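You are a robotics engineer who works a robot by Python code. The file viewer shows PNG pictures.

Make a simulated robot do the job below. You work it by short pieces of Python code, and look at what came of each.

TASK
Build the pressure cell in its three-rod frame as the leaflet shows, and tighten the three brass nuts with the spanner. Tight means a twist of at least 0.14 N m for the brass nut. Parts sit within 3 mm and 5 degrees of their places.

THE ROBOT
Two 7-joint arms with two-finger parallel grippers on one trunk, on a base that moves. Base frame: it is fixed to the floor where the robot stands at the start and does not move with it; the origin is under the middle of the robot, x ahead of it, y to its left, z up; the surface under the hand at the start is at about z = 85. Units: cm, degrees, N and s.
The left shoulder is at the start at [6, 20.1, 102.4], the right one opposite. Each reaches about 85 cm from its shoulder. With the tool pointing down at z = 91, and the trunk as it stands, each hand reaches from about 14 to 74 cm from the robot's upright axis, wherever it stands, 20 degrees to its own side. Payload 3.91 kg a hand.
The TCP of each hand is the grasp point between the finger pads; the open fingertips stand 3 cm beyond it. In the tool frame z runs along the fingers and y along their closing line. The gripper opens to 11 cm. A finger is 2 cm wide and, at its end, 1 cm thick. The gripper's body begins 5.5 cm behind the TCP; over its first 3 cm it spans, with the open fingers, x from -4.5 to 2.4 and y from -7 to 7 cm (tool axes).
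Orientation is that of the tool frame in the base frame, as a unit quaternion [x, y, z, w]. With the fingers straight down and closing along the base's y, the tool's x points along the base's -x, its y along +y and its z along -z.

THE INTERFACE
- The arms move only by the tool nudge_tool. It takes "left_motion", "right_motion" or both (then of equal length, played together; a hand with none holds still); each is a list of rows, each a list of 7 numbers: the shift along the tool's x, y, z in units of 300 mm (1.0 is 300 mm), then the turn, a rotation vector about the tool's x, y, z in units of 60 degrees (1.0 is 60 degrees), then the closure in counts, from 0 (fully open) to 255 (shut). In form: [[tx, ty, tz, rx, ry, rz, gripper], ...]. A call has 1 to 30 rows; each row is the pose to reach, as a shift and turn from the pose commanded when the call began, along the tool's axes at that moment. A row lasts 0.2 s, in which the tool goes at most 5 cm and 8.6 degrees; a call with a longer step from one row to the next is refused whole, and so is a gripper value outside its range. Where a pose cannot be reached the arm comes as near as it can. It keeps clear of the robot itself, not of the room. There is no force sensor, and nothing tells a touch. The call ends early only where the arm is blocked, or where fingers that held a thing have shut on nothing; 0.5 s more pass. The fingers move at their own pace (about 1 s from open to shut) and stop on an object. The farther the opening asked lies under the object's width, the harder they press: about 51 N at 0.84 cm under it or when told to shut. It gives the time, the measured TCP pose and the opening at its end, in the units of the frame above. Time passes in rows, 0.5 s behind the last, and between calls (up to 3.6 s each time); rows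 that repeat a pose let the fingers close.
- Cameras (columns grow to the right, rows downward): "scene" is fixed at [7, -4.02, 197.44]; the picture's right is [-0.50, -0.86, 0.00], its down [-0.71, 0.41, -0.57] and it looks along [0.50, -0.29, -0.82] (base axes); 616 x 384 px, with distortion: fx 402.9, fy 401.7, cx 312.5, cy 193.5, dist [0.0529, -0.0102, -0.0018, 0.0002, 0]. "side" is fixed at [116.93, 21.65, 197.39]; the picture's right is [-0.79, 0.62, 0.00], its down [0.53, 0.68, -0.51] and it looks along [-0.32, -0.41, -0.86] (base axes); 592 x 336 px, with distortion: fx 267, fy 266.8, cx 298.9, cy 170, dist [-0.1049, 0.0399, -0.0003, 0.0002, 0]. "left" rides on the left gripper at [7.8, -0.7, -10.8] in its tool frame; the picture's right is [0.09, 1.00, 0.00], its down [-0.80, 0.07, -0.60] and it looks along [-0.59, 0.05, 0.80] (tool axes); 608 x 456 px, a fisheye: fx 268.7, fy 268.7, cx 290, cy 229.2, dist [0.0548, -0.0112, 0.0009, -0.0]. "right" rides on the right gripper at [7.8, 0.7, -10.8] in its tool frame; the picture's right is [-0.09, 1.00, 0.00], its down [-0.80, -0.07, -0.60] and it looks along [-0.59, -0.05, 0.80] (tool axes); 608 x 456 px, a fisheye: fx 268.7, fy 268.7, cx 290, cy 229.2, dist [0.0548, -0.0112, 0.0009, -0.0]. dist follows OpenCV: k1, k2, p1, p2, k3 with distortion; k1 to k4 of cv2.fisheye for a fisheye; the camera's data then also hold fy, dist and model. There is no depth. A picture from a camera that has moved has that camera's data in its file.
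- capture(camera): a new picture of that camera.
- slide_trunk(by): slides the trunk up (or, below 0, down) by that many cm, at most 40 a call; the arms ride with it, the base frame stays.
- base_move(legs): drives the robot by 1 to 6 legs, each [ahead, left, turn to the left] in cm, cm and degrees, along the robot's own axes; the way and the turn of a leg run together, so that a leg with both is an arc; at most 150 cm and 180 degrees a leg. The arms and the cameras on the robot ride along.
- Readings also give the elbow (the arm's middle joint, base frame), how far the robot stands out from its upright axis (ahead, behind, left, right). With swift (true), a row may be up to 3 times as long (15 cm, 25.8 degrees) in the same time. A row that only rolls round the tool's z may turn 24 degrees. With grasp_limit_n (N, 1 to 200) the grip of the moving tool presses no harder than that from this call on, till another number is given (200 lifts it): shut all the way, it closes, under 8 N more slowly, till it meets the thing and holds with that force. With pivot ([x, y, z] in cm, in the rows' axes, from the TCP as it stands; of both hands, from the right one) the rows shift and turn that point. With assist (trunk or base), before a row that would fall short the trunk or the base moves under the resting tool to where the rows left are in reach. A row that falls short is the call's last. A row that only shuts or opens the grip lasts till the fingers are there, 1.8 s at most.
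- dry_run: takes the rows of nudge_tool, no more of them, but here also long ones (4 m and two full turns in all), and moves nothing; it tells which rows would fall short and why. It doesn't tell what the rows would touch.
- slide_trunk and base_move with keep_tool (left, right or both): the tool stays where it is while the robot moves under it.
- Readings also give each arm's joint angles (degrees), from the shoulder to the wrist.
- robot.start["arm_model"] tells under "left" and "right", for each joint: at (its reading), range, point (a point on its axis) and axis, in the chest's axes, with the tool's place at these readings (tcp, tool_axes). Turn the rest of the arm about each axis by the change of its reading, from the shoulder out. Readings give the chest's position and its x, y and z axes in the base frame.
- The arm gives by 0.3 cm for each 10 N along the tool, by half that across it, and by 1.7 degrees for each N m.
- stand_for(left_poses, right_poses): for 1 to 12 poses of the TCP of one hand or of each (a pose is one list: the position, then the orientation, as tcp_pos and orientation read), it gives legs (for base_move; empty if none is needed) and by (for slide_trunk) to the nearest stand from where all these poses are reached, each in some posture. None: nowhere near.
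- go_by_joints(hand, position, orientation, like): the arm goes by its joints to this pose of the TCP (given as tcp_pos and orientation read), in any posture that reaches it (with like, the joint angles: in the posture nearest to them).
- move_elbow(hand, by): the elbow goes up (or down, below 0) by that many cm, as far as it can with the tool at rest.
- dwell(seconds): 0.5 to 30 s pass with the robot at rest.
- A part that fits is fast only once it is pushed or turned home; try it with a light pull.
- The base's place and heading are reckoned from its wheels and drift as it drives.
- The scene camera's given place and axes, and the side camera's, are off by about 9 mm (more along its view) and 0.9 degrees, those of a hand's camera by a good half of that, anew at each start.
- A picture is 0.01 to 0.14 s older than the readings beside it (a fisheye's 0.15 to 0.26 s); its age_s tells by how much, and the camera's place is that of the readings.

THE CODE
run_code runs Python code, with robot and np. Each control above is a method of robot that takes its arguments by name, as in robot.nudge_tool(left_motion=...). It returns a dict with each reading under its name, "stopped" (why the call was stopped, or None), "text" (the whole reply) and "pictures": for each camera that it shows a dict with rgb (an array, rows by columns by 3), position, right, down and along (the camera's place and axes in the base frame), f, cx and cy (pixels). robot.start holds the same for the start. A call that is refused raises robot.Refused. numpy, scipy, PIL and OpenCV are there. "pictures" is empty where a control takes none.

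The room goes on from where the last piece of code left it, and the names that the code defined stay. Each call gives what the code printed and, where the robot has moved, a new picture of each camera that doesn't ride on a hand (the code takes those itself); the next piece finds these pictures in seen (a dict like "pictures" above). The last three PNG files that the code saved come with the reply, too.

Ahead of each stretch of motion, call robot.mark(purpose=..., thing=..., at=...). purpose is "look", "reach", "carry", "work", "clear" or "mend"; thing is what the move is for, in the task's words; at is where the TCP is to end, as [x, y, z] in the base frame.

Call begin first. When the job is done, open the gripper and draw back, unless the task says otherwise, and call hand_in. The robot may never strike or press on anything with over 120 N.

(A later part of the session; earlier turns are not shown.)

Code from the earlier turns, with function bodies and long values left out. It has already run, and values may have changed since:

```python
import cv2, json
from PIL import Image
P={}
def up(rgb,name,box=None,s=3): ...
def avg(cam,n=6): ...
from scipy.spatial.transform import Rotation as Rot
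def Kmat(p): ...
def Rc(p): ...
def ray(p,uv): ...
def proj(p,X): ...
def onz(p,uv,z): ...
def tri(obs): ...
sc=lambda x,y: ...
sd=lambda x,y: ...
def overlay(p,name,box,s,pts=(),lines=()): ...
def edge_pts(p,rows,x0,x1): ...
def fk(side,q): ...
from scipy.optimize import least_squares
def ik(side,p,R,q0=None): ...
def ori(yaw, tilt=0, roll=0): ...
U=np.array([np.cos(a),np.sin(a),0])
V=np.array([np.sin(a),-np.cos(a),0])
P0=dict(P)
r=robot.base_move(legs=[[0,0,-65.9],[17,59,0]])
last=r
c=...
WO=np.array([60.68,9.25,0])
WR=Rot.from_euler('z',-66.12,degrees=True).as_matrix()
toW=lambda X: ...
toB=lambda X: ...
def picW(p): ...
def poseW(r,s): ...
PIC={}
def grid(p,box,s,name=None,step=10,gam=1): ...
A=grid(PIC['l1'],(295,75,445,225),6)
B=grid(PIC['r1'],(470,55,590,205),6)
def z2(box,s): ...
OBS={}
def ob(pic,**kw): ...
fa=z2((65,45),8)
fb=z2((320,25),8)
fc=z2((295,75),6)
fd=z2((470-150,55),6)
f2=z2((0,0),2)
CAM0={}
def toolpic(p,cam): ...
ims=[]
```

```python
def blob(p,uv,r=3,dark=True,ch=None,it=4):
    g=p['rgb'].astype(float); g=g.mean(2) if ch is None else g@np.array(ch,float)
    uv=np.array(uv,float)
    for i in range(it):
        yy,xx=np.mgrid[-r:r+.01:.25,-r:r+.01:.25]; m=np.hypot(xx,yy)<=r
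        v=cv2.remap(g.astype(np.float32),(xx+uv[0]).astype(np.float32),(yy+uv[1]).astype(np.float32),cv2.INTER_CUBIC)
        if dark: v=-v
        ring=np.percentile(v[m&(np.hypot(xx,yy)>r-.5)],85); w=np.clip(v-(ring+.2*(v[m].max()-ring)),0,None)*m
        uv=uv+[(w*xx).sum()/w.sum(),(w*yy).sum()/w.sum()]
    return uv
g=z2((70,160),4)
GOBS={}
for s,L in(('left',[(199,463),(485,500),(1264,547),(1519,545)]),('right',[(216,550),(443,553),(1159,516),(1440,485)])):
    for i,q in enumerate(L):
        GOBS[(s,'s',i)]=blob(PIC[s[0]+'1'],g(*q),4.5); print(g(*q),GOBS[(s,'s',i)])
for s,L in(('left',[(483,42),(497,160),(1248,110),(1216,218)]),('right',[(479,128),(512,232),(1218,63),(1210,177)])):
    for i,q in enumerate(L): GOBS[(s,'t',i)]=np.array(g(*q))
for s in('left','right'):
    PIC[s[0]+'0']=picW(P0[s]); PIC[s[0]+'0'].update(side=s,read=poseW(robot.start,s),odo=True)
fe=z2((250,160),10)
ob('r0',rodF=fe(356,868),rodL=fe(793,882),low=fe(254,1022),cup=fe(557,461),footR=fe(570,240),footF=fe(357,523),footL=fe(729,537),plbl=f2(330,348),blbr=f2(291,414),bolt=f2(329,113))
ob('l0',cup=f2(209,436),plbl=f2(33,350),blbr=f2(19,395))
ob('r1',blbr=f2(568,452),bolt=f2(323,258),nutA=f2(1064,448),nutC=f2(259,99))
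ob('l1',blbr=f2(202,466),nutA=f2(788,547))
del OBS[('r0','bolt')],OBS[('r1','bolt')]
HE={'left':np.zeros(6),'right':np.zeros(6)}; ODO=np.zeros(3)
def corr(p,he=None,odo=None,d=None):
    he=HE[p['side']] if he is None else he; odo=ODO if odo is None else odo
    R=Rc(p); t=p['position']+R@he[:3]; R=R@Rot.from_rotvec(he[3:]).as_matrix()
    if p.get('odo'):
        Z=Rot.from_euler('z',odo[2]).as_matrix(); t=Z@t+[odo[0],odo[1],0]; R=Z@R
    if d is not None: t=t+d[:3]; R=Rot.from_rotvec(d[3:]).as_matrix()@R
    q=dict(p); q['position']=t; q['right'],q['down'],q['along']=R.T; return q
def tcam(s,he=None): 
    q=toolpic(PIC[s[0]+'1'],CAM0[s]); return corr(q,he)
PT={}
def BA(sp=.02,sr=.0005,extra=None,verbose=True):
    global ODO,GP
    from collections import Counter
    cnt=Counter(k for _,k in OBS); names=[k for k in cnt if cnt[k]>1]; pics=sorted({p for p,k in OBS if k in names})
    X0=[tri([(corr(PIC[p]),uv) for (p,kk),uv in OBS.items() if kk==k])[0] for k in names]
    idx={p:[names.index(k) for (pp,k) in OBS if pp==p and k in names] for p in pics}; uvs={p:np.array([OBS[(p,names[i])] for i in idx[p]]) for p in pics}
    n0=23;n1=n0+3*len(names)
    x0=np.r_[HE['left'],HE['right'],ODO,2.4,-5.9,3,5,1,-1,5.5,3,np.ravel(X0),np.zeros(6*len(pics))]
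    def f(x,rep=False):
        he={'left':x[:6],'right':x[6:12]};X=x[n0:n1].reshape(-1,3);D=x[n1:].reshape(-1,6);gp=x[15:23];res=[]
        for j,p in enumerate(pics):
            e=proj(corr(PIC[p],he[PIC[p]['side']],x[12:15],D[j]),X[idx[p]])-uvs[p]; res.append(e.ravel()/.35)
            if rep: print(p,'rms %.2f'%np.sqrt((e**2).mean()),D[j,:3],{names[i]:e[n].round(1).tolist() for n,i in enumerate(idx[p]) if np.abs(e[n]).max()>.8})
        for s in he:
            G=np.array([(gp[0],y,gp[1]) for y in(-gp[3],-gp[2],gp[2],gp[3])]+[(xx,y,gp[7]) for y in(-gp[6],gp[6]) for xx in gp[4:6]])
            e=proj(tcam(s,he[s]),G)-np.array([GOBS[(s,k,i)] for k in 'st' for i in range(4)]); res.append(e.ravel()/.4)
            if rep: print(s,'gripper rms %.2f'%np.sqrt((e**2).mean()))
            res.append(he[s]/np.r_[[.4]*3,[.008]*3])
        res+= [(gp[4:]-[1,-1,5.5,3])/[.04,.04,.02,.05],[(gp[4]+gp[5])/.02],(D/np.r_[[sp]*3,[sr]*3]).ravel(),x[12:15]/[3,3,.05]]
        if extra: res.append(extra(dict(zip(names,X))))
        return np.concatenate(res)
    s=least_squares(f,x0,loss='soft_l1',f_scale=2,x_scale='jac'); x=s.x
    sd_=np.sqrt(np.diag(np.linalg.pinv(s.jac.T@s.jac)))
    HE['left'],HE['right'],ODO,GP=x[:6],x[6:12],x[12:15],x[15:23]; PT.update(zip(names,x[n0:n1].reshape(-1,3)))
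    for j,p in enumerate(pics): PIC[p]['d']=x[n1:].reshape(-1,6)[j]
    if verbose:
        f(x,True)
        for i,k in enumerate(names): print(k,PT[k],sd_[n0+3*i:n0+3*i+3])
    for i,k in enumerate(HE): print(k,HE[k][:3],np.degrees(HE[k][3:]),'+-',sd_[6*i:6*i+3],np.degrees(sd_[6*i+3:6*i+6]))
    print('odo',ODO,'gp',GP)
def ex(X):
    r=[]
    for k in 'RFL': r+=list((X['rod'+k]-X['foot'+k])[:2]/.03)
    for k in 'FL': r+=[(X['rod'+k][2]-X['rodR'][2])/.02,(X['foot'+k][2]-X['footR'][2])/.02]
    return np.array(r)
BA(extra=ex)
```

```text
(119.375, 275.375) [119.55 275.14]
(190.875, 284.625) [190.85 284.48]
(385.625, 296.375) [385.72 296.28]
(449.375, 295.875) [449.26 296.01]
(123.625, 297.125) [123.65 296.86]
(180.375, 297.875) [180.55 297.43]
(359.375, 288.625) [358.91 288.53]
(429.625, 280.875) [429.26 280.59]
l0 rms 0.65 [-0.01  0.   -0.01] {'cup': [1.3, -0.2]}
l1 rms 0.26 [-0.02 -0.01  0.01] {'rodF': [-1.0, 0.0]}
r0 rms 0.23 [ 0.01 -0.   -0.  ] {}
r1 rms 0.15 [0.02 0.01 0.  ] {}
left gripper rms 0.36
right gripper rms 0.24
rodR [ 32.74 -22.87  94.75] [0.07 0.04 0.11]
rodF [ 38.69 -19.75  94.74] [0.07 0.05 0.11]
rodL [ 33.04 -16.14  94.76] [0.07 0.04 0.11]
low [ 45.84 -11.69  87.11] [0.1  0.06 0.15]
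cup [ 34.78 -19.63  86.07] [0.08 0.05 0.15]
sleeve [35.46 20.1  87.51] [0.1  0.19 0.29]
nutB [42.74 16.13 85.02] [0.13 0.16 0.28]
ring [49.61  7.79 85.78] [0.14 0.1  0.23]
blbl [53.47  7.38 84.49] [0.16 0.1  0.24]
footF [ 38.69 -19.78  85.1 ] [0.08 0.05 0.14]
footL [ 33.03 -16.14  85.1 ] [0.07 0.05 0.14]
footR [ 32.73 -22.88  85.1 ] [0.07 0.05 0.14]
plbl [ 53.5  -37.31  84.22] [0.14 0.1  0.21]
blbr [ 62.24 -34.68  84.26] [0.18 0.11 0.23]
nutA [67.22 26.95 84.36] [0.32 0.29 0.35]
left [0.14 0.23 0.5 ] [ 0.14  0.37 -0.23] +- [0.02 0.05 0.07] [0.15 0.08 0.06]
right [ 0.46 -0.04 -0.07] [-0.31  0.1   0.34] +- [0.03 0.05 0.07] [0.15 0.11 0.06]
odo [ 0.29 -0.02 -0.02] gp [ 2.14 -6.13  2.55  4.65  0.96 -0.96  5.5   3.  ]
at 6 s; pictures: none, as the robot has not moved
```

```python
from scipy.spatial.transform import Slerp
CMD={s:[*poseW(last,s),11.0] for s in('left','right')}
for s in CMD: CMD[s][1]=ori(0)
cnt_=lambda w:float(np.clip(255*(1-w/11.),0,255))
def path(s,wps,v=4.0,w=7.5,n=None,blend=4.0,start=None):
    """wps: list of (p,R,width); rounded corners, eased ends; gives absolute poses"""
    K=[tuple(CMD[s] if start is None else start)]
    for p,R,g in wps: K.append((K[-1][0] if p is None else np.array(p,float),K[-1][1] if R is None else R,K[-1][2] if g is None else g))
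    ln=[max(np.linalg.norm(b[0]-a[0])/v,np.degrees(Rot.from_matrix(b[1]@a[1].T).magnitude())/w,1e-3) for a,b in zip(K,K[1:])]
    T=np.r_[0,np.cumsum(ln)]; Pp=np.array([k[0] for k in K]); sl=Slerp(T,Rot.from_matrix([k[1] for k in K]))
    def pos(t):
        f=lambda t:np.array([np.interp(t,T,Pp[:,i]) for i in range(3)])
        for j in range(1,len(T)-1):
            b=min(blend/v,ln[j-1]*.45,ln[j]*.45)
            if abs(t-T[j])<b:
                u=(t-T[j]+b)/(2*b); return (1-u)**2*f(T[j]-b)+2*u*(1-u)*Pp[j]+u*u*f(T[j]+b)
        return f(t)
    n=max(n or 0,int(np.ceil(T[-1]+2)))
    sp=np.minimum(1,np.minimum(np.arange(1,n+1),np.arange(n,0,-1))/3.); ts=np.minimum(np.cumsum(sp)/sp.sum()*T[-1],T[-1])
    return [(pos(t),sl(t).as_matrix(),float(np.interp(t,T,[k[2] for k in K]))) for t in ts]
def rows(s,poses):
    p0,R0_,_=CMD[s]
    return [[*map(float,R0_.T@(p-p0)/30),*map(float,Rot.from_matrix(R0_.T@R).as_rotvec(degrees=True)/60),cnt_(g)] for p,R,g in poses]
LOG=[]
def show(r,sides):
    for s in sides:
        p,R=poseW(r,s); print(' ',s,'t',r['time_s'],'read',p,'-cmd',p-CMD[s][0],'rot',Rot.from_matrix(R@CMD[s][1].T).as_rotvec(degrees=True),'w',r[s+'_width'],'q',np.round(r[s+'_joint angles']).astype(int))
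def play(left=None,right=None,dry=False,quiet=False,**kw):
    global last
    PP={s:x for s,x in(('left',left),('right',right)) if x is not None}; n=max(map(len,PP.values()))
    for s in PP: PP[s]=PP[s]+[PP[s][-1]]*(n-len(PP[s]))
    if dry: print(robot.dry_run(**{s+'_motion':rows(s,PP[s]) for s in PP})['text']); return
    for i in range(0,n,30):
        r=robot.nudge_tool(**{s+'_motion':rows(s,PP[s][i:i+30]) for s in PP},**kw); last=r
        for s in PP: CMD[s]=list(PP[s][i:i+30][-1])
        LOG.append(({k:v for k,v in r.items() if k!='pictures'},{s:tuple(CMD[s]) for s in CMD}))
        if r['stopped']: print('STOPPED',r['text']); show(r,PP); raise RuntimeError('stopped')
    if not quiet: show(r,PP)
    return r
def go(left=None,right=None,v=4.0,w=7.5,blend=4.,**kw):
    W={s:x for s,x in(('left',left),('right',right)) if x is not None}
    n=max(len(path(s,W[s],v,w,blend=blend)) for s in W)
    return play(**{s:path(s,W[s],v,w,n,blend) for s in W},**kw)
def camtcp(p):
    t,R=CAM0[p['side']]; Rt=Rc(p)@R.T; return p['position']-Rt@t,Rt
NP={'left':1,'right':1}
def snap(s,n=5):
    NP[s]+=1; k=s[0]+str(NP[s]); p=picW(avg(s,n)); p.update(side=s,read=poseW(last,s),cmd=tuple(CMD[s]),w=last[s+'_width']); PIC[k]=p
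    a,R=camtcp(p); print(k,'cam-tcp',a,'-cmd',a-CMD[s][0],'rot',Rot.from_matrix(R@CMD[s][1].T).as_rotvec(degrees=True)); return k
def C(k): return corr(PIC[k],d=PIC[k].get('d'))
def circ(c,r,z=None,n=49):
    t=np.linspace(0,2*np.pi,n); return np.c_[c[0]+r*np.cos(t),c[1]+r*np.sin(t),np.full(n,c[2] if z is None else z)]
wl=[((35.5,20.1,98),ori(-2.5),6.0)]; wr=[((45.85,-11.7,97),ori(15),3.5)]
go(wl,wr,dry=True)
robot.mark(purpose='reach',thing='lower piston',at=toB((45.85,-11.7,88.6)))
r=go(wl,wr); print(r['pictures'].keys())
a=snap('left');b=snap('right')
for k,n in((a,'a.png'),(b,'b.png')): overlay(C(k),n,(0,0,608,330),2.5,[(X,'') for X in PT.values()])
```

```text
every row is in reach
  left t 9.3 read [35.45 20.14 98.15] -cmd [-0.05  0.04  0.15] rot [ 0.    0.   -0.03] w 5.9 q [-20   8 -10 118 -21  60  19]
  right t 9.3 read [ 45.46 -11.89  97.22] -cmd [-0.39 -0.19  0.22] rot [ 0.09  0.07 -0.06] w 3.48 q [ -6  30  16  96 -29  66  21]
dict_keys([])
l2 cam-tcp [35.48 20.1  97.97] -cmd [-0.02  0.   -0.03] rot [-0.01 -0.    0.02]
r2 cam-tcp [ 45.63 -11.81  97.33] -cmd [-0.22 -0.11  0.33] rot [0.1  0.11 0.01]
at 9 s; pictures: scene, side, a.png, b.png
```

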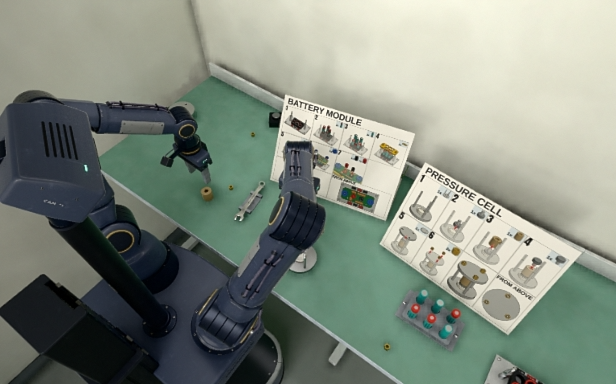

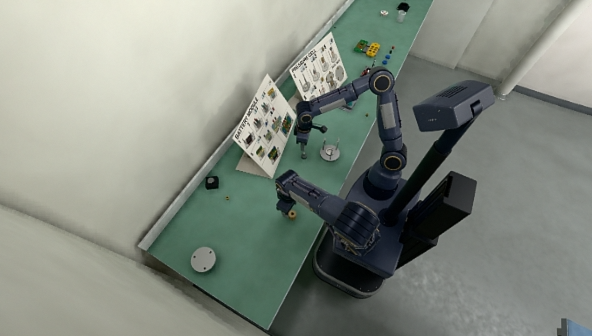

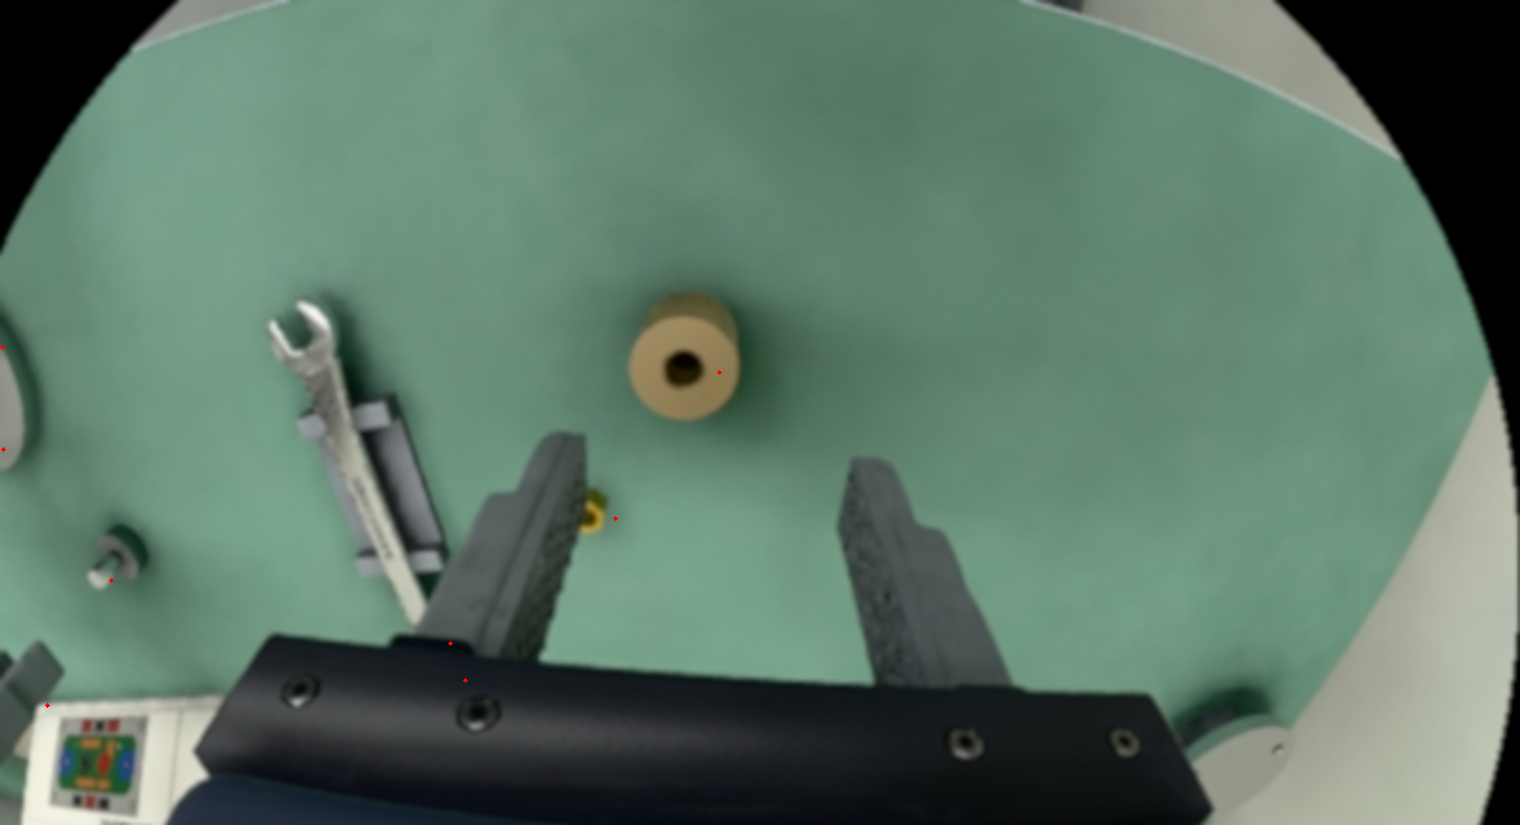

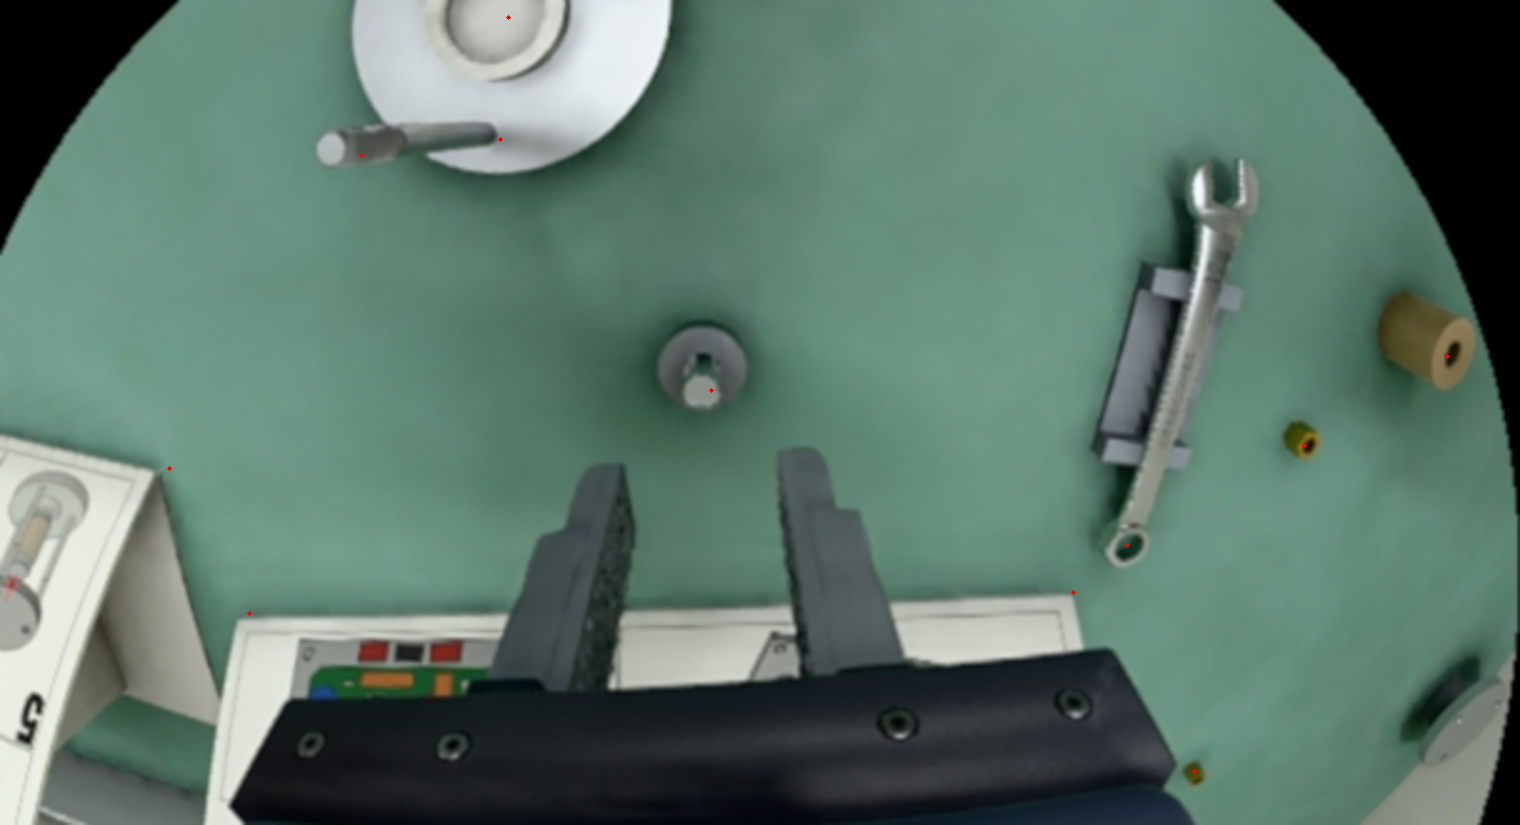

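```python
f25=z2((0,0),2.5)
ob('l2',sleeve=f25(684,368),low=f25(99,577),blbr=f25(39,705))
ob('r2',rodF=f25(331,149),low=f25(702,391),sleeve=f25(1453,353),nutB=f25(1309,445),ring=f25(1128,547),blbl=f25(1073,596),blbr=f25(238,619),plbl=f25(160,472),nutA=f25(1197,775))
BA(extra=ex)
```

```text
l0 rms 0.53 [-0.01 -0.01 -0.  ] {}
l1 rms 0.49 [-0.04 -0.31  0.02] {'rodF': [-2.2, -0.0]}
l2 rms 0.49 [0.05 0.01 0.01] {'low': [0.2, 1.0]}
r0 rms 0.23 [0.01 0.01 0.  ] {}
r1 rms 0.23 [0.02 0.01 0.01] {}
r2 rms 0.30 [-0.03  0.03 -0.06] {'rodF': [0.9, 0.1]}
left gripper rms 0.45
right gripper rms 0.25
rodR [ 32.69 -22.99  95.34] [0.05 0.04 0.09]
rodF [ 38.52 -19.99  95.36] [0.05 0.04 0.09]
rodL [ 32.97 -16.34  95.34] [0.05 0.04 0.09]
low [ 45.56 -11.96  87.77] [0.05 0.04 0.1 ]
cup [ 34.7  -19.77  86.74] [0.06 0.05 0.12]
sleeve [35.16 19.   88.47] [0.06 0.04 0.1 ]
nutB [42.34 15.22 86.01] [0.07 0.1  0.15]
ring [49.18  7.18 86.56] [0.08 0.08 0.14]
blbl [52.95  6.76 85.34] [0.09 0.09 0.15]
footF [ 38.53 -19.98  85.82] [0.05 0.04 0.11]
footL [ 32.96 -16.35  85.81] [0.05 0.04 0.11]
footR [ 32.68 -23.    85.81] [0.05 0.04 0.11]
plbl [ 53.15 -37.08  84.97] [0.09 0.07 0.13]
blbr [ 61.57 -34.46  85.22] [0.1  0.07 0.12]
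nutA [66.01 25.63 85.54] [0.18 0.19 0.2 ]
left [0.17 0.23 0.5 ] [ 0.15  0.18 -0.38] +- [0.01 0.04 0.07] [0.1  0.06 0.05]
right [ 0.41 -0.02 -0.06] [-0.23  0.28  0.31] +- [0.03 0.04 0.07] [0.1  0.08 0.06]
odo [ 0.44  0.07 -0.01] gp [ 2.23 -6.21  2.5   4.57  0.96 -0.97  5.5   3.  ]
at 9 s; pictures: none, as the robot has not moved
```

```python
a=snap('left');b=snap('right')
for k0,k1,f in(('l2',a,'sleeve'),('r2',b,'nutB'),('r2',b,'sleeve')):
    print(blob(PIC[k0],OBS[(k0,f)],10 if k0=='l2' else 4),blob(PIC[k1],OBS[(k0,f)],10 if k0=='l2' else 4),PIC[k0]['age_s'],PIC[k1]['age_s'])
print(PIC['l1']['age_s'],PIC['r1']['age_s'])
for k in('l0','l1','r0','r1'):
    p,R=camtcp(PIC[k]); print(k,p,PIC[k]['read'][0],Rot.from_matrix(R@ori(0).T).as_rotvec(degrees=True))
for i in range(4):
    p=robot.capture(camera='right')['pictures']['right']; print(p['position'],p['along']*100,p['age_s'])
```

```text
l3 cam-tcp [35.48 20.1  97.97] -cmd [-0.02  0.   -0.03] rot [-0.01 -0.    0.02]
r3 cam-tcp [ 45.63 -11.81  97.33] -cmd [-0.22 -0.11  0.33] rot [0.1  0.11 0.01]
[272.96 146.88] [272.97 146.89] 0.256 0.256
[523.18 177.89] [523.2  177.89] 0.18 0.18
[580.55 140.9 ] [580.55 140.87] 0.18 0.18
0.252 0.176
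l0 [ -2.66 -23.96 111.82] [ -2.65 -24.04 111.72] [ 0.04  0.12 66.19]
l1 [ 37.44   1.93 111.7 ] [ 37.43   1.9  111.67] [-0.01  0.09 -0.07]
r0 [ 29.48 -35.38 115.23] [ 29.38 -35.28 115.04] [-0.03  0.1  66.16]
r1 [ 39.99 -32.09 115.15] [ 40.16 -31.94 115.06] [-0.04  0.07 -0.05]
[ 63.99 -30.77 108.14] [ 33.19 -49.16 -80.51] 0.18
[ 63.99 -30.77 108.14] [ 33.19 -49.16 -80.51] 0.18
[ 63.99 -30.77 108.14] [ 33.19 -49.16 -80.51] 0.18
[ 63.99 -30.77 108.14] [ 33.19 -49.16 -80.51] 0.18
at 9 s; pictures: none, as the robot has not moved
```

```python
last=robot.dwell(seconds=0.5); show(last,['left','right'])
a=snap('left');b=snap('right')
for k0,k1,f in(('l2',a,'sleeve'),('r2',b,'nutB'),('r2',b,'sleeve')):
    print(blob(PIC[k0],OBS[(k0,f)],10 if k0=='l2' else 4),blob(PIC[k1],OBS[(k0,f)],10 if k0=='l2' else 4),PIC[k0]['age_s'],PIC[k1]['age_s'])
print(blob(PIC['l2'],OBS[('l2','low')],5,False),blob(PIC[a],OBS[('l2','low')],5,False))
print(blob(PIC['r2'],OBS[('r2','rodF')],8,False),blob(PIC[b],OBS[('r2','rodF')],8,False))
```

```text
left t 9.8 read [35.45 20.14 98.15] -cmd [-0.05  0.04  0.15] rot [ 0.    0.   -0.03] w 5.9 q [-20   8 -10 118 -21  60  19]
  right t 9.8 read [ 45.45 -11.88  97.23] -cmd [-0.4  -0.18  0.23] rot [ 0.09  0.07 -0.06] w 3.48 q [ -6  30  16  96 -29  66  21]
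l4 cam-tcp [35.48 20.1  97.97] -cmd [-0.02  0.   -0.03] rot [-0.01  0.    0.02]
r4 cam-tcp [ 45.62 -11.81  97.34] -cmd [-0.23 -0.11  0.34] rot [0.1  0.12 0.02]
[272.96 146.88] [272.69 147.3 ] 0.256 0.235
[523.18 177.89] [522.75 177.94] 0.18 0.159
[580.55 140.9 ] [579.97 141.02] 0.18 0.159
[ 38.5  231.52] [ 38.59 231.41]
[131.86  59.03] [131.49  60.04]
at 10 s; pictures: scene, side
```

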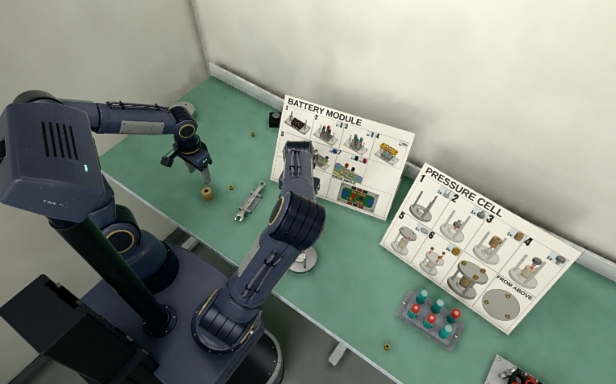

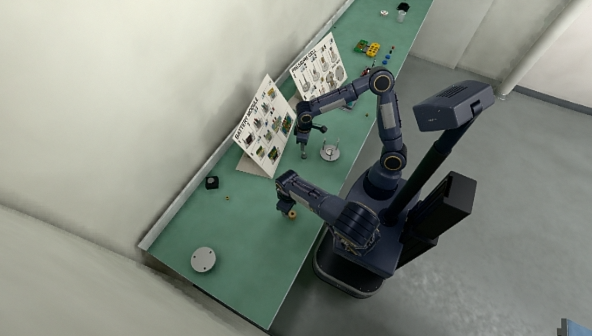

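```python
import inspect
def path(s,wps,v=4.0,w=7.5,n=None,blend=4.0,start=None):
    K=[tuple(CMD[s] if start is None else start)]
    for p,R,g in wps: K.append((K[-1][0] if p is None else np.array(p,float),K[-1][1] if R is None else R,K[-1][2] if g is None else g))
    ln=[max(np.linalg.norm(b[0]-a[0])/v,np.degrees(Rot.from_matrix(b[1]@a[1].T).magnitude())/w,1e-3) for a,b in zip(K,K[1:])]
    T=np.r_[0,np.cumsum(ln)]; Pp=np.array([k[0] for k in K]); sl=Slerp(T,Rot.from_matrix([k[1] for k in K]))
    def pos(t):
        f=lambda t:np.array([np.interp(t,T,Pp[:,i]) for i in range(3)])
        for j in range(1,len(T)-1):
            b=min(blend/v,ln[j-1]*.45,ln[j]*.45)
            if abs(t-T[j])<b:
                u=(t-T[j]+b)/(2*b); return (1-u)**2*f(T[j]-b)+2*u*(1-u)*Pp[j]+u*u*f(T[j]+b)
        return f(t)
    prof=lambda n:np.minimum(np.interp(np.arange(n),[0,1,2],[.35,.7,1]),np.interp(np.arange(n)[::-1],[0,1,2,3],[.07,.4,.75,1]))
    m=3
    while prof(m).sum()<T[-1]: m+=1
    n=max(n or 0,m); sp=prof(n); ts=np.minimum(np.cumsum(sp)/sp.sum()*T[-1],T[-1])
    return [(pos(t),sl(t).as_matrix(),float(np.interp(t,T,[k[2] for k in K]))) for t in ts]
def samp(im,uv): 
    return cv2.remap(im,uv[...,0].astype(np.float32),uv[...,1].astype(np.float32),cv2.INTER_CUBIC)
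def edges(p,uv,nrm,rng,ch=None,sign=0):
    """strongest edge along each normal; sign +1: brighter along the normal"""
    im=p['rgb'].astype(np.float32); d=np.arange(-rng-.5,rng+.51,.125)
    S=samp(im,uv[:,None]+d[None,:,None]*nrm[:,None]); G=S[:,8:]-S[:,:-8]; d=d[4:-4]
    if ch is None and sign==0: G=np.linalg.norm(G,axis=2)
    else:
        G=G@np.array(ch if ch is not None else [1/3]*3); G=np.abs(G) if sign==0 else G*sign
    i=G.argmax(1); mx=G.max(1); w=np.clip(G-.7*mx[:,None],0,None)*(np.abs(d[None]-d[i][:,None])<1.6)
    o=(w*d).sum(1)/np.maximum(w.sum(1),1e-9); ok=(i>0)&(i<len(d)-1)&(mx>2.5)&(uv[:,1]>rng+1)&(uv[:,0]>rng+1)&(uv[:,0]<606-rng)
    return uv+o[:,None]*nrm,ok
def fitcirc(p,c,r,rng=3,ch=None,sign=0,arcs=((0,360),),fixr=False,it=3):
    c=np.array(c,float); t=np.radians(np.concatenate([np.arange(a,b,4.) for a,b in arcs])); e=np.c_[np.cos(t),np.sin(t),0*t]
    for k in range(it):
        uv=proj(p,c+r*e); tg=proj(p,c+r*e+.01*np.c_[-e[:,1],e[:,0],0*t])-uv; n=np.c_[tg[:,1],-tg[:,0]]; n/=np.linalg.norm(n,axis=1)[:,None]
        n*=np.sign(((proj(p,c+(r+.01)*e)-uv)*n).sum(1))[:,None]
        q,ok=edges(p,uv,n,rng if k==0 else min(rng,2),ch,sign); X=onz(p,q[ok],c[2])
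        s=least_squares(lambda x:np.hypot(*(X[:,:2]-x[:2]).T)-(r if fixr else x[2]),np.r_[c[:2],r],loss='cauchy',f_scale=.03)
        c[:2]=s.x[:2]; r=r if fixr else s.x[2]
    return c,r,float(np.median(np.abs(s.fun))),int(ok.sum())
FITS={}
def obc(k,name,r,c=None,**kw):
    p=C(k); z=(PT[name] if c is None else c)[2]
    if c is None: c=onz(p,OBS[(k,name)],z) if (k,name) in OBS else PT[name]
    c,r,e,n=fitcirc(p,c,r,**kw); uv=proj(p,c); print(k,name,c,'r %.3f e %.3f n %d'%(r,e,n),uv,OBS.get((k,name))); OBS[(k,name)]=uv; FITS.setdefault(k,{})[name]=circ(c,r); return c,r
for k in list(OBS):
    if k[0]=='l2': OBS[('l4',k[1])]=OBS.pop(k)
    elif k[0]=='r2': OBS[('r4',k[1])]=OBS.pop(k)+[-.35,.2]
for k in('l1','l4'): obc(k,'sleeve',1.75,ch=(1,-.5,0),sign=-1)
obc('r4','low',.5,sign=-1,rng=2); obc('r4','rodF',.3,sign=-1,rng=2)
obc('r4','cup',2.1,arcs=((-60,110),),rng=3)
obc('r4','lowdisc',1.5,c=PT['low']-[0,0,2],ch=(1,-1.5,1),sign=-1); obc('l4','lowdisc',1.5,c=PT['low']-[0,0,2],ch=(1,-1.5,1),sign=-1,rng=2);obc('r1','lowdisc',1.5,c=PT['low']-[0,0,2],ch=(1,-1.5,1),sign=-1,rng=2)
for k in('r0','l1','r1','r4'): obc(k,'base',5.0,c=(34.7,-19.8,86),ch=(1,-1,1),sign=-1,rng=4)
def BA(sp=.04,sr=.0007,extra=None,verbose=True):
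    global ODO,GP
    from collections import Counter
    cnt=Counter(k for _,k in OBS); names=[k for k in cnt if cnt[k]>1]; pics=sorted({p for p,k in OBS if k in names})
    X0=[tri([(corr(PIC[p]),uv) for (p,kk),uv in OBS.items() if kk==k])[0] for k in names]
    idx={p:[names.index(k) for (pp,k) in OBS if pp==p and k in names] for p in pics}; uvs={p:np.array([OBS[(p,names[i])] for i in idx[p]]) for p in pics}
    n0=23;n1=n0+3*len(names); SG=np.array([[.15 if p in('l1','r1') else sp,.5 if p in('l1','r1') else sp,sp,sr,sr,sr] for p in pics])
    x0=np.r_[HE['left'],HE['right'],ODO,GP,np.ravel(X0),np.ravel([PIC[p].get('d',np.zeros(6)) for p in pics])]
    def f(x,rep=False):
        he={'left':x[:6],'right':x[6:12]};X=x[n0:n1].reshape(-1,3);D=x[n1:].reshape(-1,6);gp=x[15:23];res=[]
        for j,p in enumerate(pics):
            e=proj(corr(PIC[p],he[PIC[p]['side']],x[12:15],D[j]),X[idx[p]])-uvs[p]; res.append(e.ravel()/.35)
            if rep: print(p,'rms %.2f'%np.sqrt((e**2).mean()),D[j,:3],np.degrees(D[j,3:]),{names[i]:e[n].round(1).tolist() for n,i in enumerate(idx[p]) if np.abs(e[n]).max()>.8})
        for s in he:
            G=np.array([(gp[0],y,gp[1]) for y in(-gp[3],-gp[2],gp[2],gp[3])]+[(xx,y,gp[7]) for y in(-gp[6],gp[6]) for xx in gp[4:6]])
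            e=proj(tcam(s,he[s]),G)-np.array([GOBS[(s,k,i)] for k in 'st' for i in range(4)]); res.append(e.ravel()/.4)
            if rep: print(s,'gripper rms %.2f'%np.sqrt((e**2).mean()))
            res.append(he[s]/np.r_[[.4]*3,[.008]*3])
        res+= [(gp[4:]-[1,-1,5.5,3])/[.04,.04,.02,.05],[(gp[4]+gp[5])/.02],(D/SG).ravel(),x[12:15]/[3,3,.05]]
        if extra: res.append(extra(dict(zip(names,X))))
        return np.concatenate(res)
    s=least_squares(f,x0,loss='soft_l1',f_scale=2,x_scale='jac',max_nfev=40); x=s.x
    sd_=np.sqrt(np.diag(np.linalg.pinv(s.jac.T@s.jac)))
    HE['left'],HE['right'],ODO,GP=x[:6],x[6:12],x[12:15],x[15:23]; PT.update(zip(names,x[n0:n1].reshape(-1,3)))
    for j,p in enumerate(pics): PIC[p]['d']=x[n1:].reshape(-1,6)[j]
    if verbose:
        f(x,True)
        for i,k in enumerate(names): print(k,PT[k],sd_[n0+3*i:n0+3*i+3])
    for i,k in enumerate(HE): print(k,HE[k][:3],np.degrees(HE[k][3:]),'+-',sd_[6*i:6*i+3],np.degrees(sd_[6*i+3:6*i+6]))
    print('odo',ODO,'gp',GP)
BA(extra=ex)
overlay(C('r4'),'a.png',(110,0,340,200),6,[(X,k) for k,X in PT.items()],[circ(PT['base'],5),circ(PT['cup'],2.05),circ(PT['cup'],1.6),circ(PT['low'],.5),circ(PT['lowdisc'],1.5),circ(PT['low'],1.5,84.8),circ(PT['rodF'],.4)]);
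```

```text
l1 sleeve [35.27 19.09 88.47] r 1.719 e 0.009 n 90 [422.74 119.92] [422.58 119.75]
l4 sleeve [35.11 18.91 88.47] r 1.702 e 0.007 n 88 [272.52 147.76] [273.3 146.9]
r4 low [ 45.67 -12.07  87.77] r 0.563 e 0.016 n 90 [279.43 156.25] [280.15 156.3 ]
r4 rodF [ 38.58 -20.14  95.36] r 0.303 e 0.002 n 90 [131.51  60.17] [131.75  59.5 ]
r4 cup [ 34.71 -19.97  86.74] r 2.155 e 0.006 n 38 [196.11   4.  ] None
r4 lowdisc [ 45.63 -12.08  85.77] r 1.531 e 0.011 n 89 [279.97 147.5 ] None
l4 lowdisc [ 45.47 -12.26  85.77] r 1.507 e 0.038 n 78 [ 46.85 222.64] None
r1 lowdisc [ 45.53 -11.98  85.77] r 1.501 e 0.025 n 90 [412.96 137.29] None
r0 base [ 34.66 -19.86  86.  ] r 5.034 e 0.017 n 89 [304.97 203.25] None
l1 base [ 34.71 -19.62  86.  ] r 5.036 e 0.016 n 89 [138.62  89.92] None
r1 base [ 34.68 -19.81  86.  ] r 5.035 e 0.013 n 87 [368.4   67.82] None
r4 base [ 34.77 -19.88  86.  ] r 5.029 e 0.005 n 46 [200.15   6.2 ] None
l0 rms 0.55 [-0.01 -0.04 -0.  ] [-0.03 -0.01 -0.03] {'blbr': [-0.8, 0.6]}
l1 rms 0.31 [-0.14 -0.67  0.03] [0.   0.01 0.02] {'rodF': [-1.3, 0.3]}
l4 rms 0.29 [ 0.03 -0.    0.03] [-0.02 -0.02  0.  ] {}
r0 rms 0.21 [0.01 0.04 0.01] [ 0.03 -0.01  0.01] {}
r1 rms 0.15 [ 0.06 -0.11  0.  ] [ 0.   -0.01  0.04] {}
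r4 rms 0.15 [-0.03  0.01 -0.13] [-0.    0.03 -0.06] {}
left gripper rms 0.25
right gripper rms 0.19
rodR [ 32.7  -23.12  95.32] [0.06 0.07 0.1 ]
rodF [ 38.53 -20.07  95.32] [0.05 0.06 0.1 ]
rodL [ 32.97 -16.5   95.33] [0.06 0.06 0.1 ]
low [ 45.58 -12.08  87.72] [0.06 0.05 0.12]
cup [ 34.69 -19.91  86.78] [0.06 0.06 0.12]
sleeve [35.21 18.93 88.41] [0.06 0.05 0.11]
nutB [42.34 15.06 86.03] [0.07 0.11 0.16]
ring [49.14  6.99 86.64] [0.08 0.09 0.15]
blbl [52.9   6.59 85.42] [0.1  0.09 0.16]
footF [ 38.54 -20.09  85.85] [0.06 0.06 0.12]
footL [ 32.96 -16.51  85.84] [0.06 0.06 0.12]
footR [ 32.69 -23.13  85.84] [0.06 0.07 0.12]
plbl [ 53.2  -37.21  84.89] [0.1  0.1  0.15]
blbr [ 61.65 -34.59  85.15] [0.11 0.1  0.15]
nutA [66.13 25.64 85.47] [0.19 0.2  0.21]
lowdisc [ 45.52 -12.1   85.85] [0.06 0.05 0.12]
base [ 34.72 -19.89  85.83] [0.06 0.06 0.13]
left [0.16 0.2  0.49] [-0.03  0.31 -0.36] +- [0.02 0.05 0.07] [0.13 0.07 0.06]
right [ 0.4  -0.04 -0.07] [-0.27  0.3   0.29] +- [0.03 0.05 0.07] [0.13 0.09 0.06]
odo [ 0.45 -0.1  -0.01] gp [ 2.28 -6.24  2.49  4.54  0.97 -0.97  5.5   3.  ]
at 10 s; pictures: a.png
```

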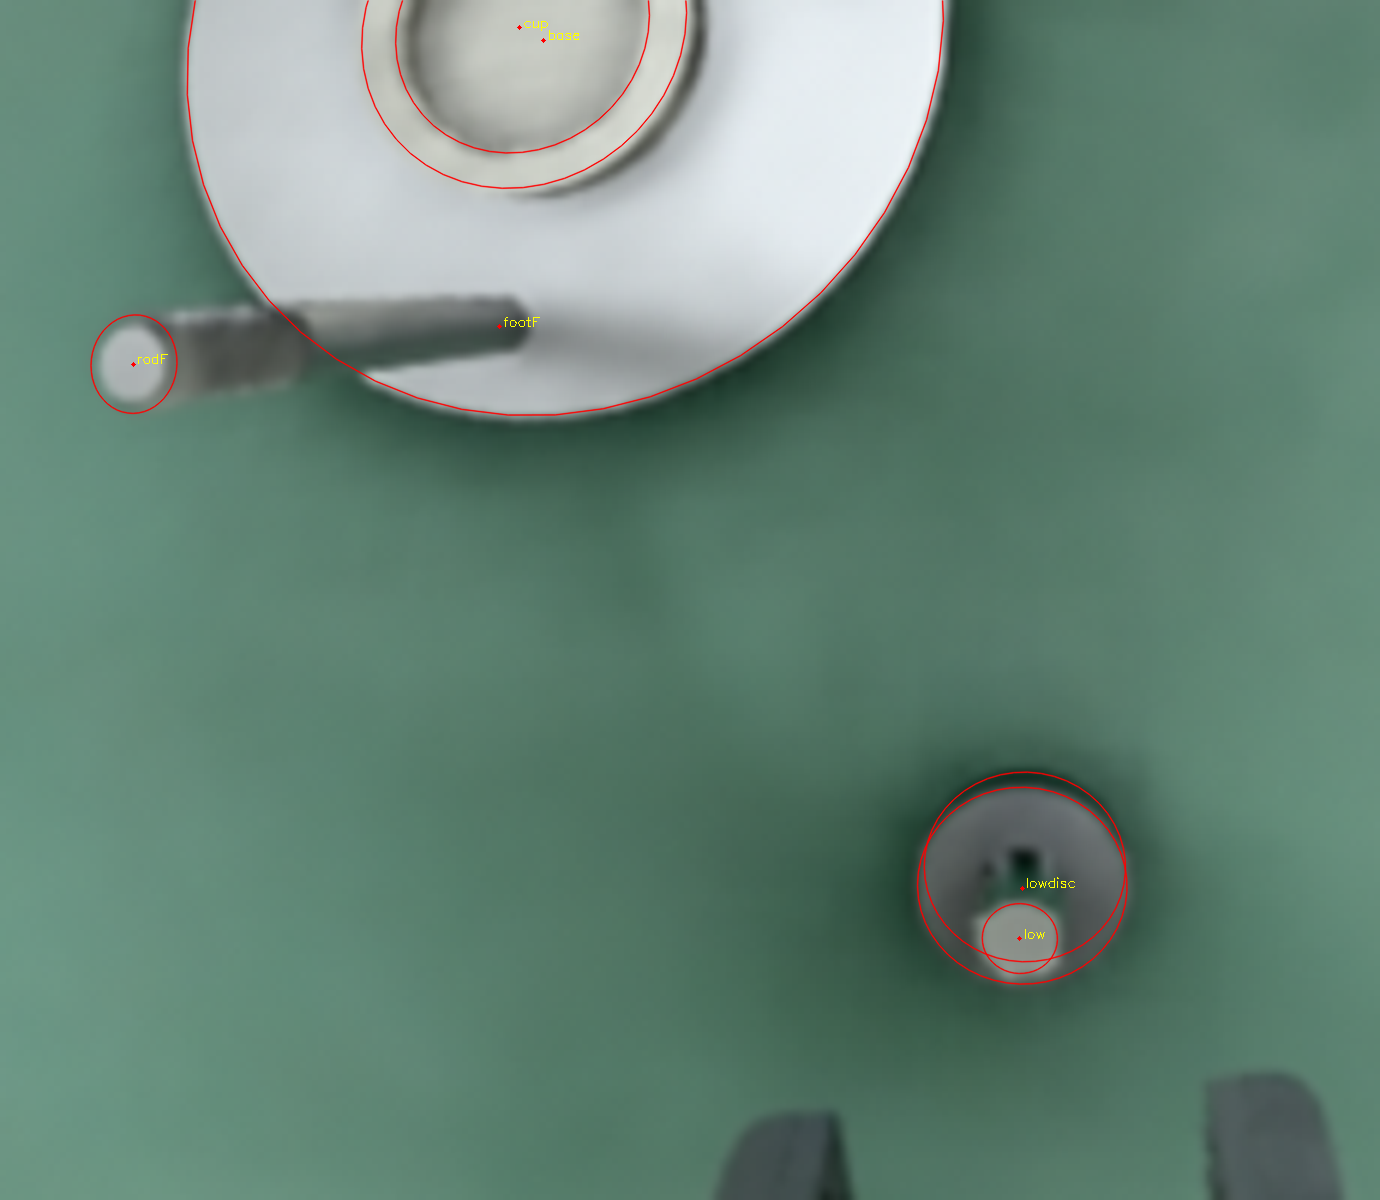

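```python
def truetcp(k):
    p=PIC[k]; a,R=camtcp(p); d=p.get('d',np.zeros(6)); Rd=Rot.from_rotvec(d[3:]).as_matrix()
    return p['position']+d[:3]+Rd@(a-p['position']),Rd@R
print(truetcp('r4')[0],truetcp('l4')[0])
CMD['right'][0]=truetcp('r4')[0]; CMD['right'][1]=Rot.from_rotvec([.05,.1,0],degrees=True).as_matrix()@CMD['right'][1]
def hold(pp,g,n=1): return pp+[(pp[-1][0],pp[-1][1],g)]*n
robot.mark(purpose='reach',thing='lower piston',at=toB((45.55,-12.09,89.4)))
r=play(right=hold(path('right',[((45.55,-12.09,89.4),ori(15),2.6)],v=2.5),0.),grasp_limit_n=30)
b=snap('right')
overlay(C(b),'a.png',(100,0,480,300),4,[(X,k) for k,X in PT.items()],[circ(PT['low'],.6),circ(PT['lowdisc'],1.5)]);
```

```text
[ 45.59 -11.81  97.2 ] [35.52 20.1  98.01]
  right t 12.5 read [ 45.56 -12.09  89.42] -cmd [0.01 0.   0.02] rot [-0.    0.   -0.06] w 0.0 q [ -5  37  12 102 -34  53  24]
r5 cam-tcp [ 45.49 -12.23  89.37] -cmd [-0.06 -0.14 -0.03] rot [-0.01  0.07 -0.08]
at 13 s; pictures: scene, side, a.png
```

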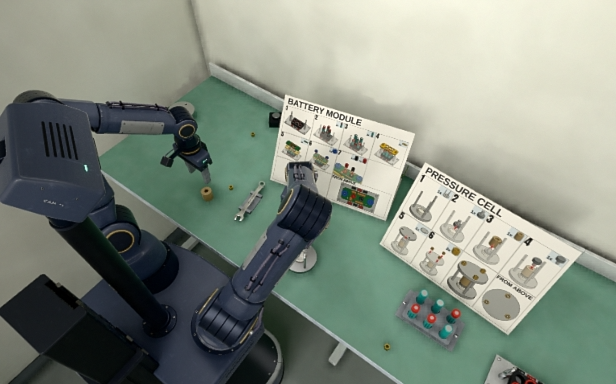

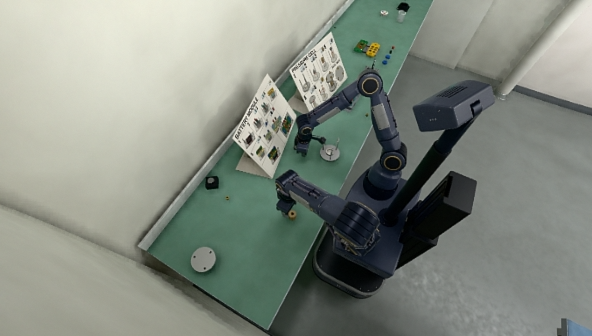

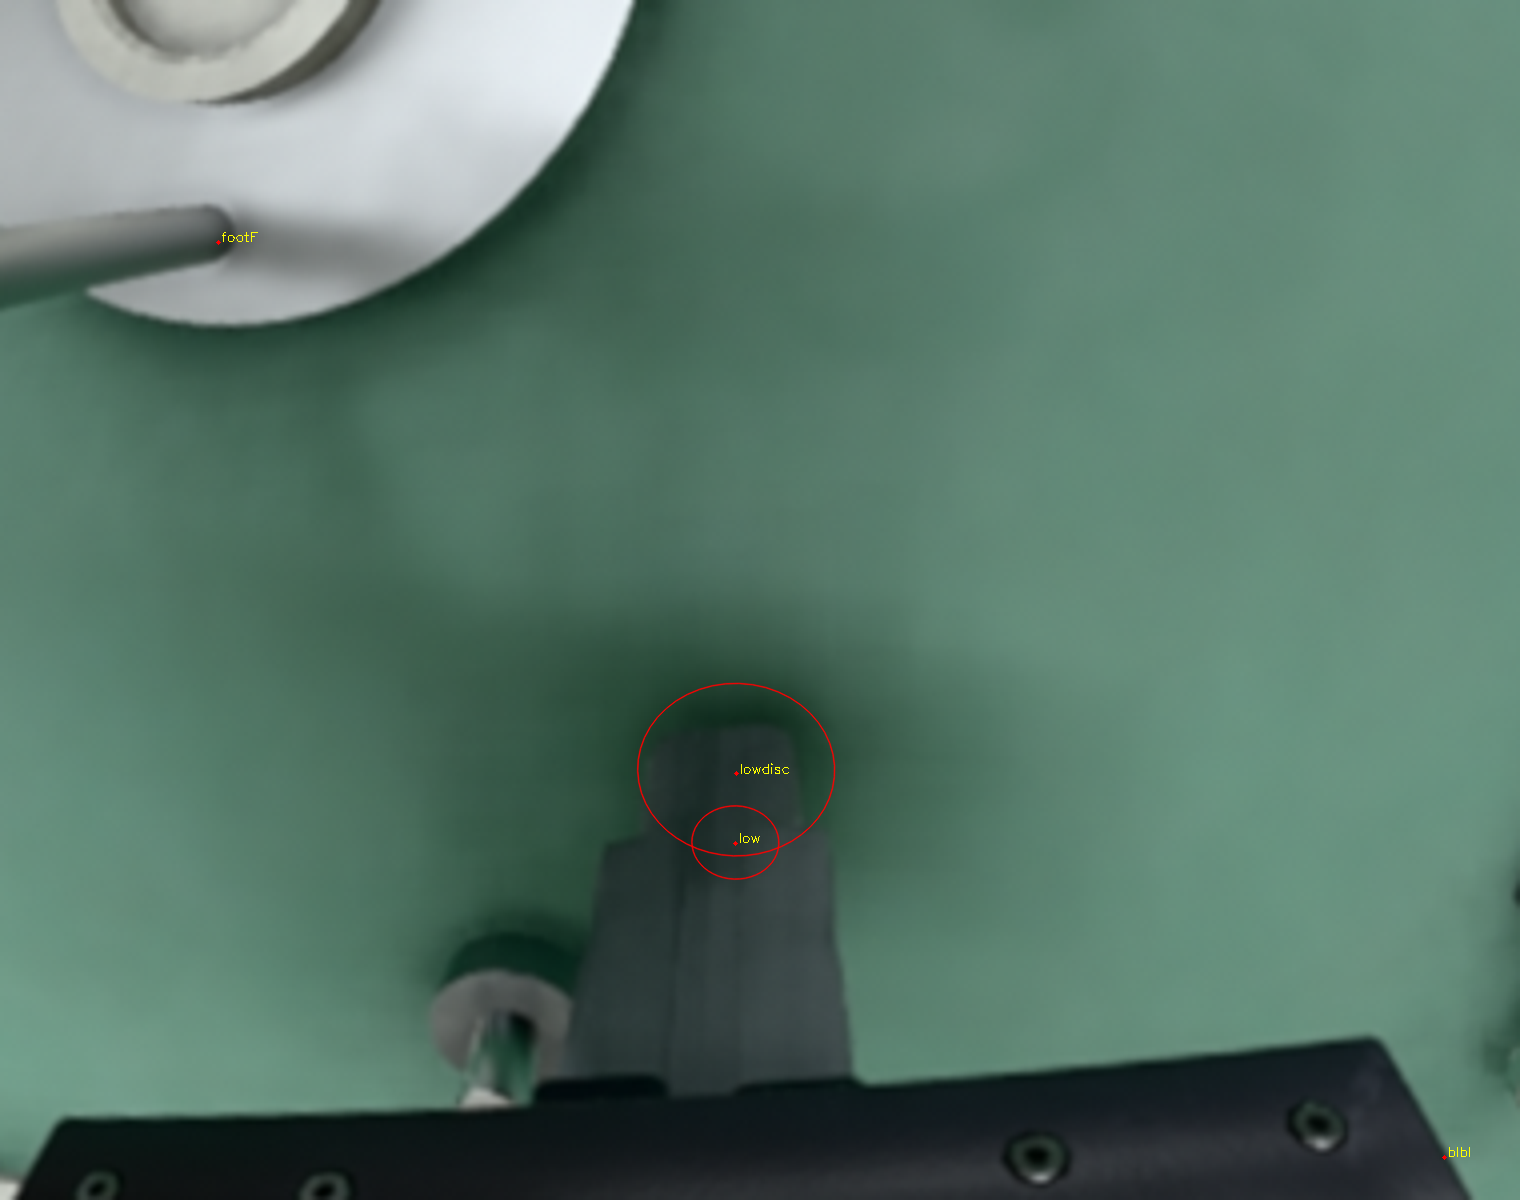

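```python
print(r['text'])
a=snap('left')
overlay(C(a),'a.png',(0,150,150,330),8,[(PT['low'],''),((45.55,-12.09,86.4),'tip')],[circ(PT['low'],.6),circ(PT['lowdisc'],1.5)]);
grid(PIC[b],(190,160,330,300),9,'b.png',gam=.6)
up(seen['side']['rgb'],'c.png',(260,100,360,200),10)
print(onz(C(b),z2((100,0),4)(500,1022),85.85))
```

```text
time_s: 12.5
left_tcp_pos: [93.45, -15.01, 98.15]
left_orientation: [0.564, 0.826, 0.0, 0.0]
left_width: 5.9
left_joint angles: [-19.5, 8.1, -9.9, 117.7, -21.5, 59.5, 19.0]
left_elbow: [92.12, 12.35, 134.37]
right_tcp_pos: [68.07, -37.3, 89.42]
right_orientation: [0.432, 0.902, 0.0, 0.0]
right_width: 0.0
right_joint angles: [-5.2, 36.7, 12.5, 101.7, -34.2, 53.3, 24.2]
right_elbow: [45.59, -25.7, 128.29]
right joints allow a turn about the tool's z of: [220.0, -220.0]
trunk travel left (down, up): [-46.8, 12.2]
robot x, y, heading: [60.57, 9.51, -66.0]
stands out: [51.4, 28.7, 36.7, 34.7]
chest position: [60.37, 9.25, 102.38]
chest axes: [[0.4049, -0.9144, -0.0017], [0.9144, 0.4049, -0.0001], [0.0008, -0.0015, 1.0]]
l5 cam-tcp [35.48 20.1  97.97] -cmd [-0.02  0.   -0.03] rot [-0.01  0.    0.01]
[ 51.28 -15.56  85.85]
at 13 s; pictures: a.png, b.png, c.png
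```

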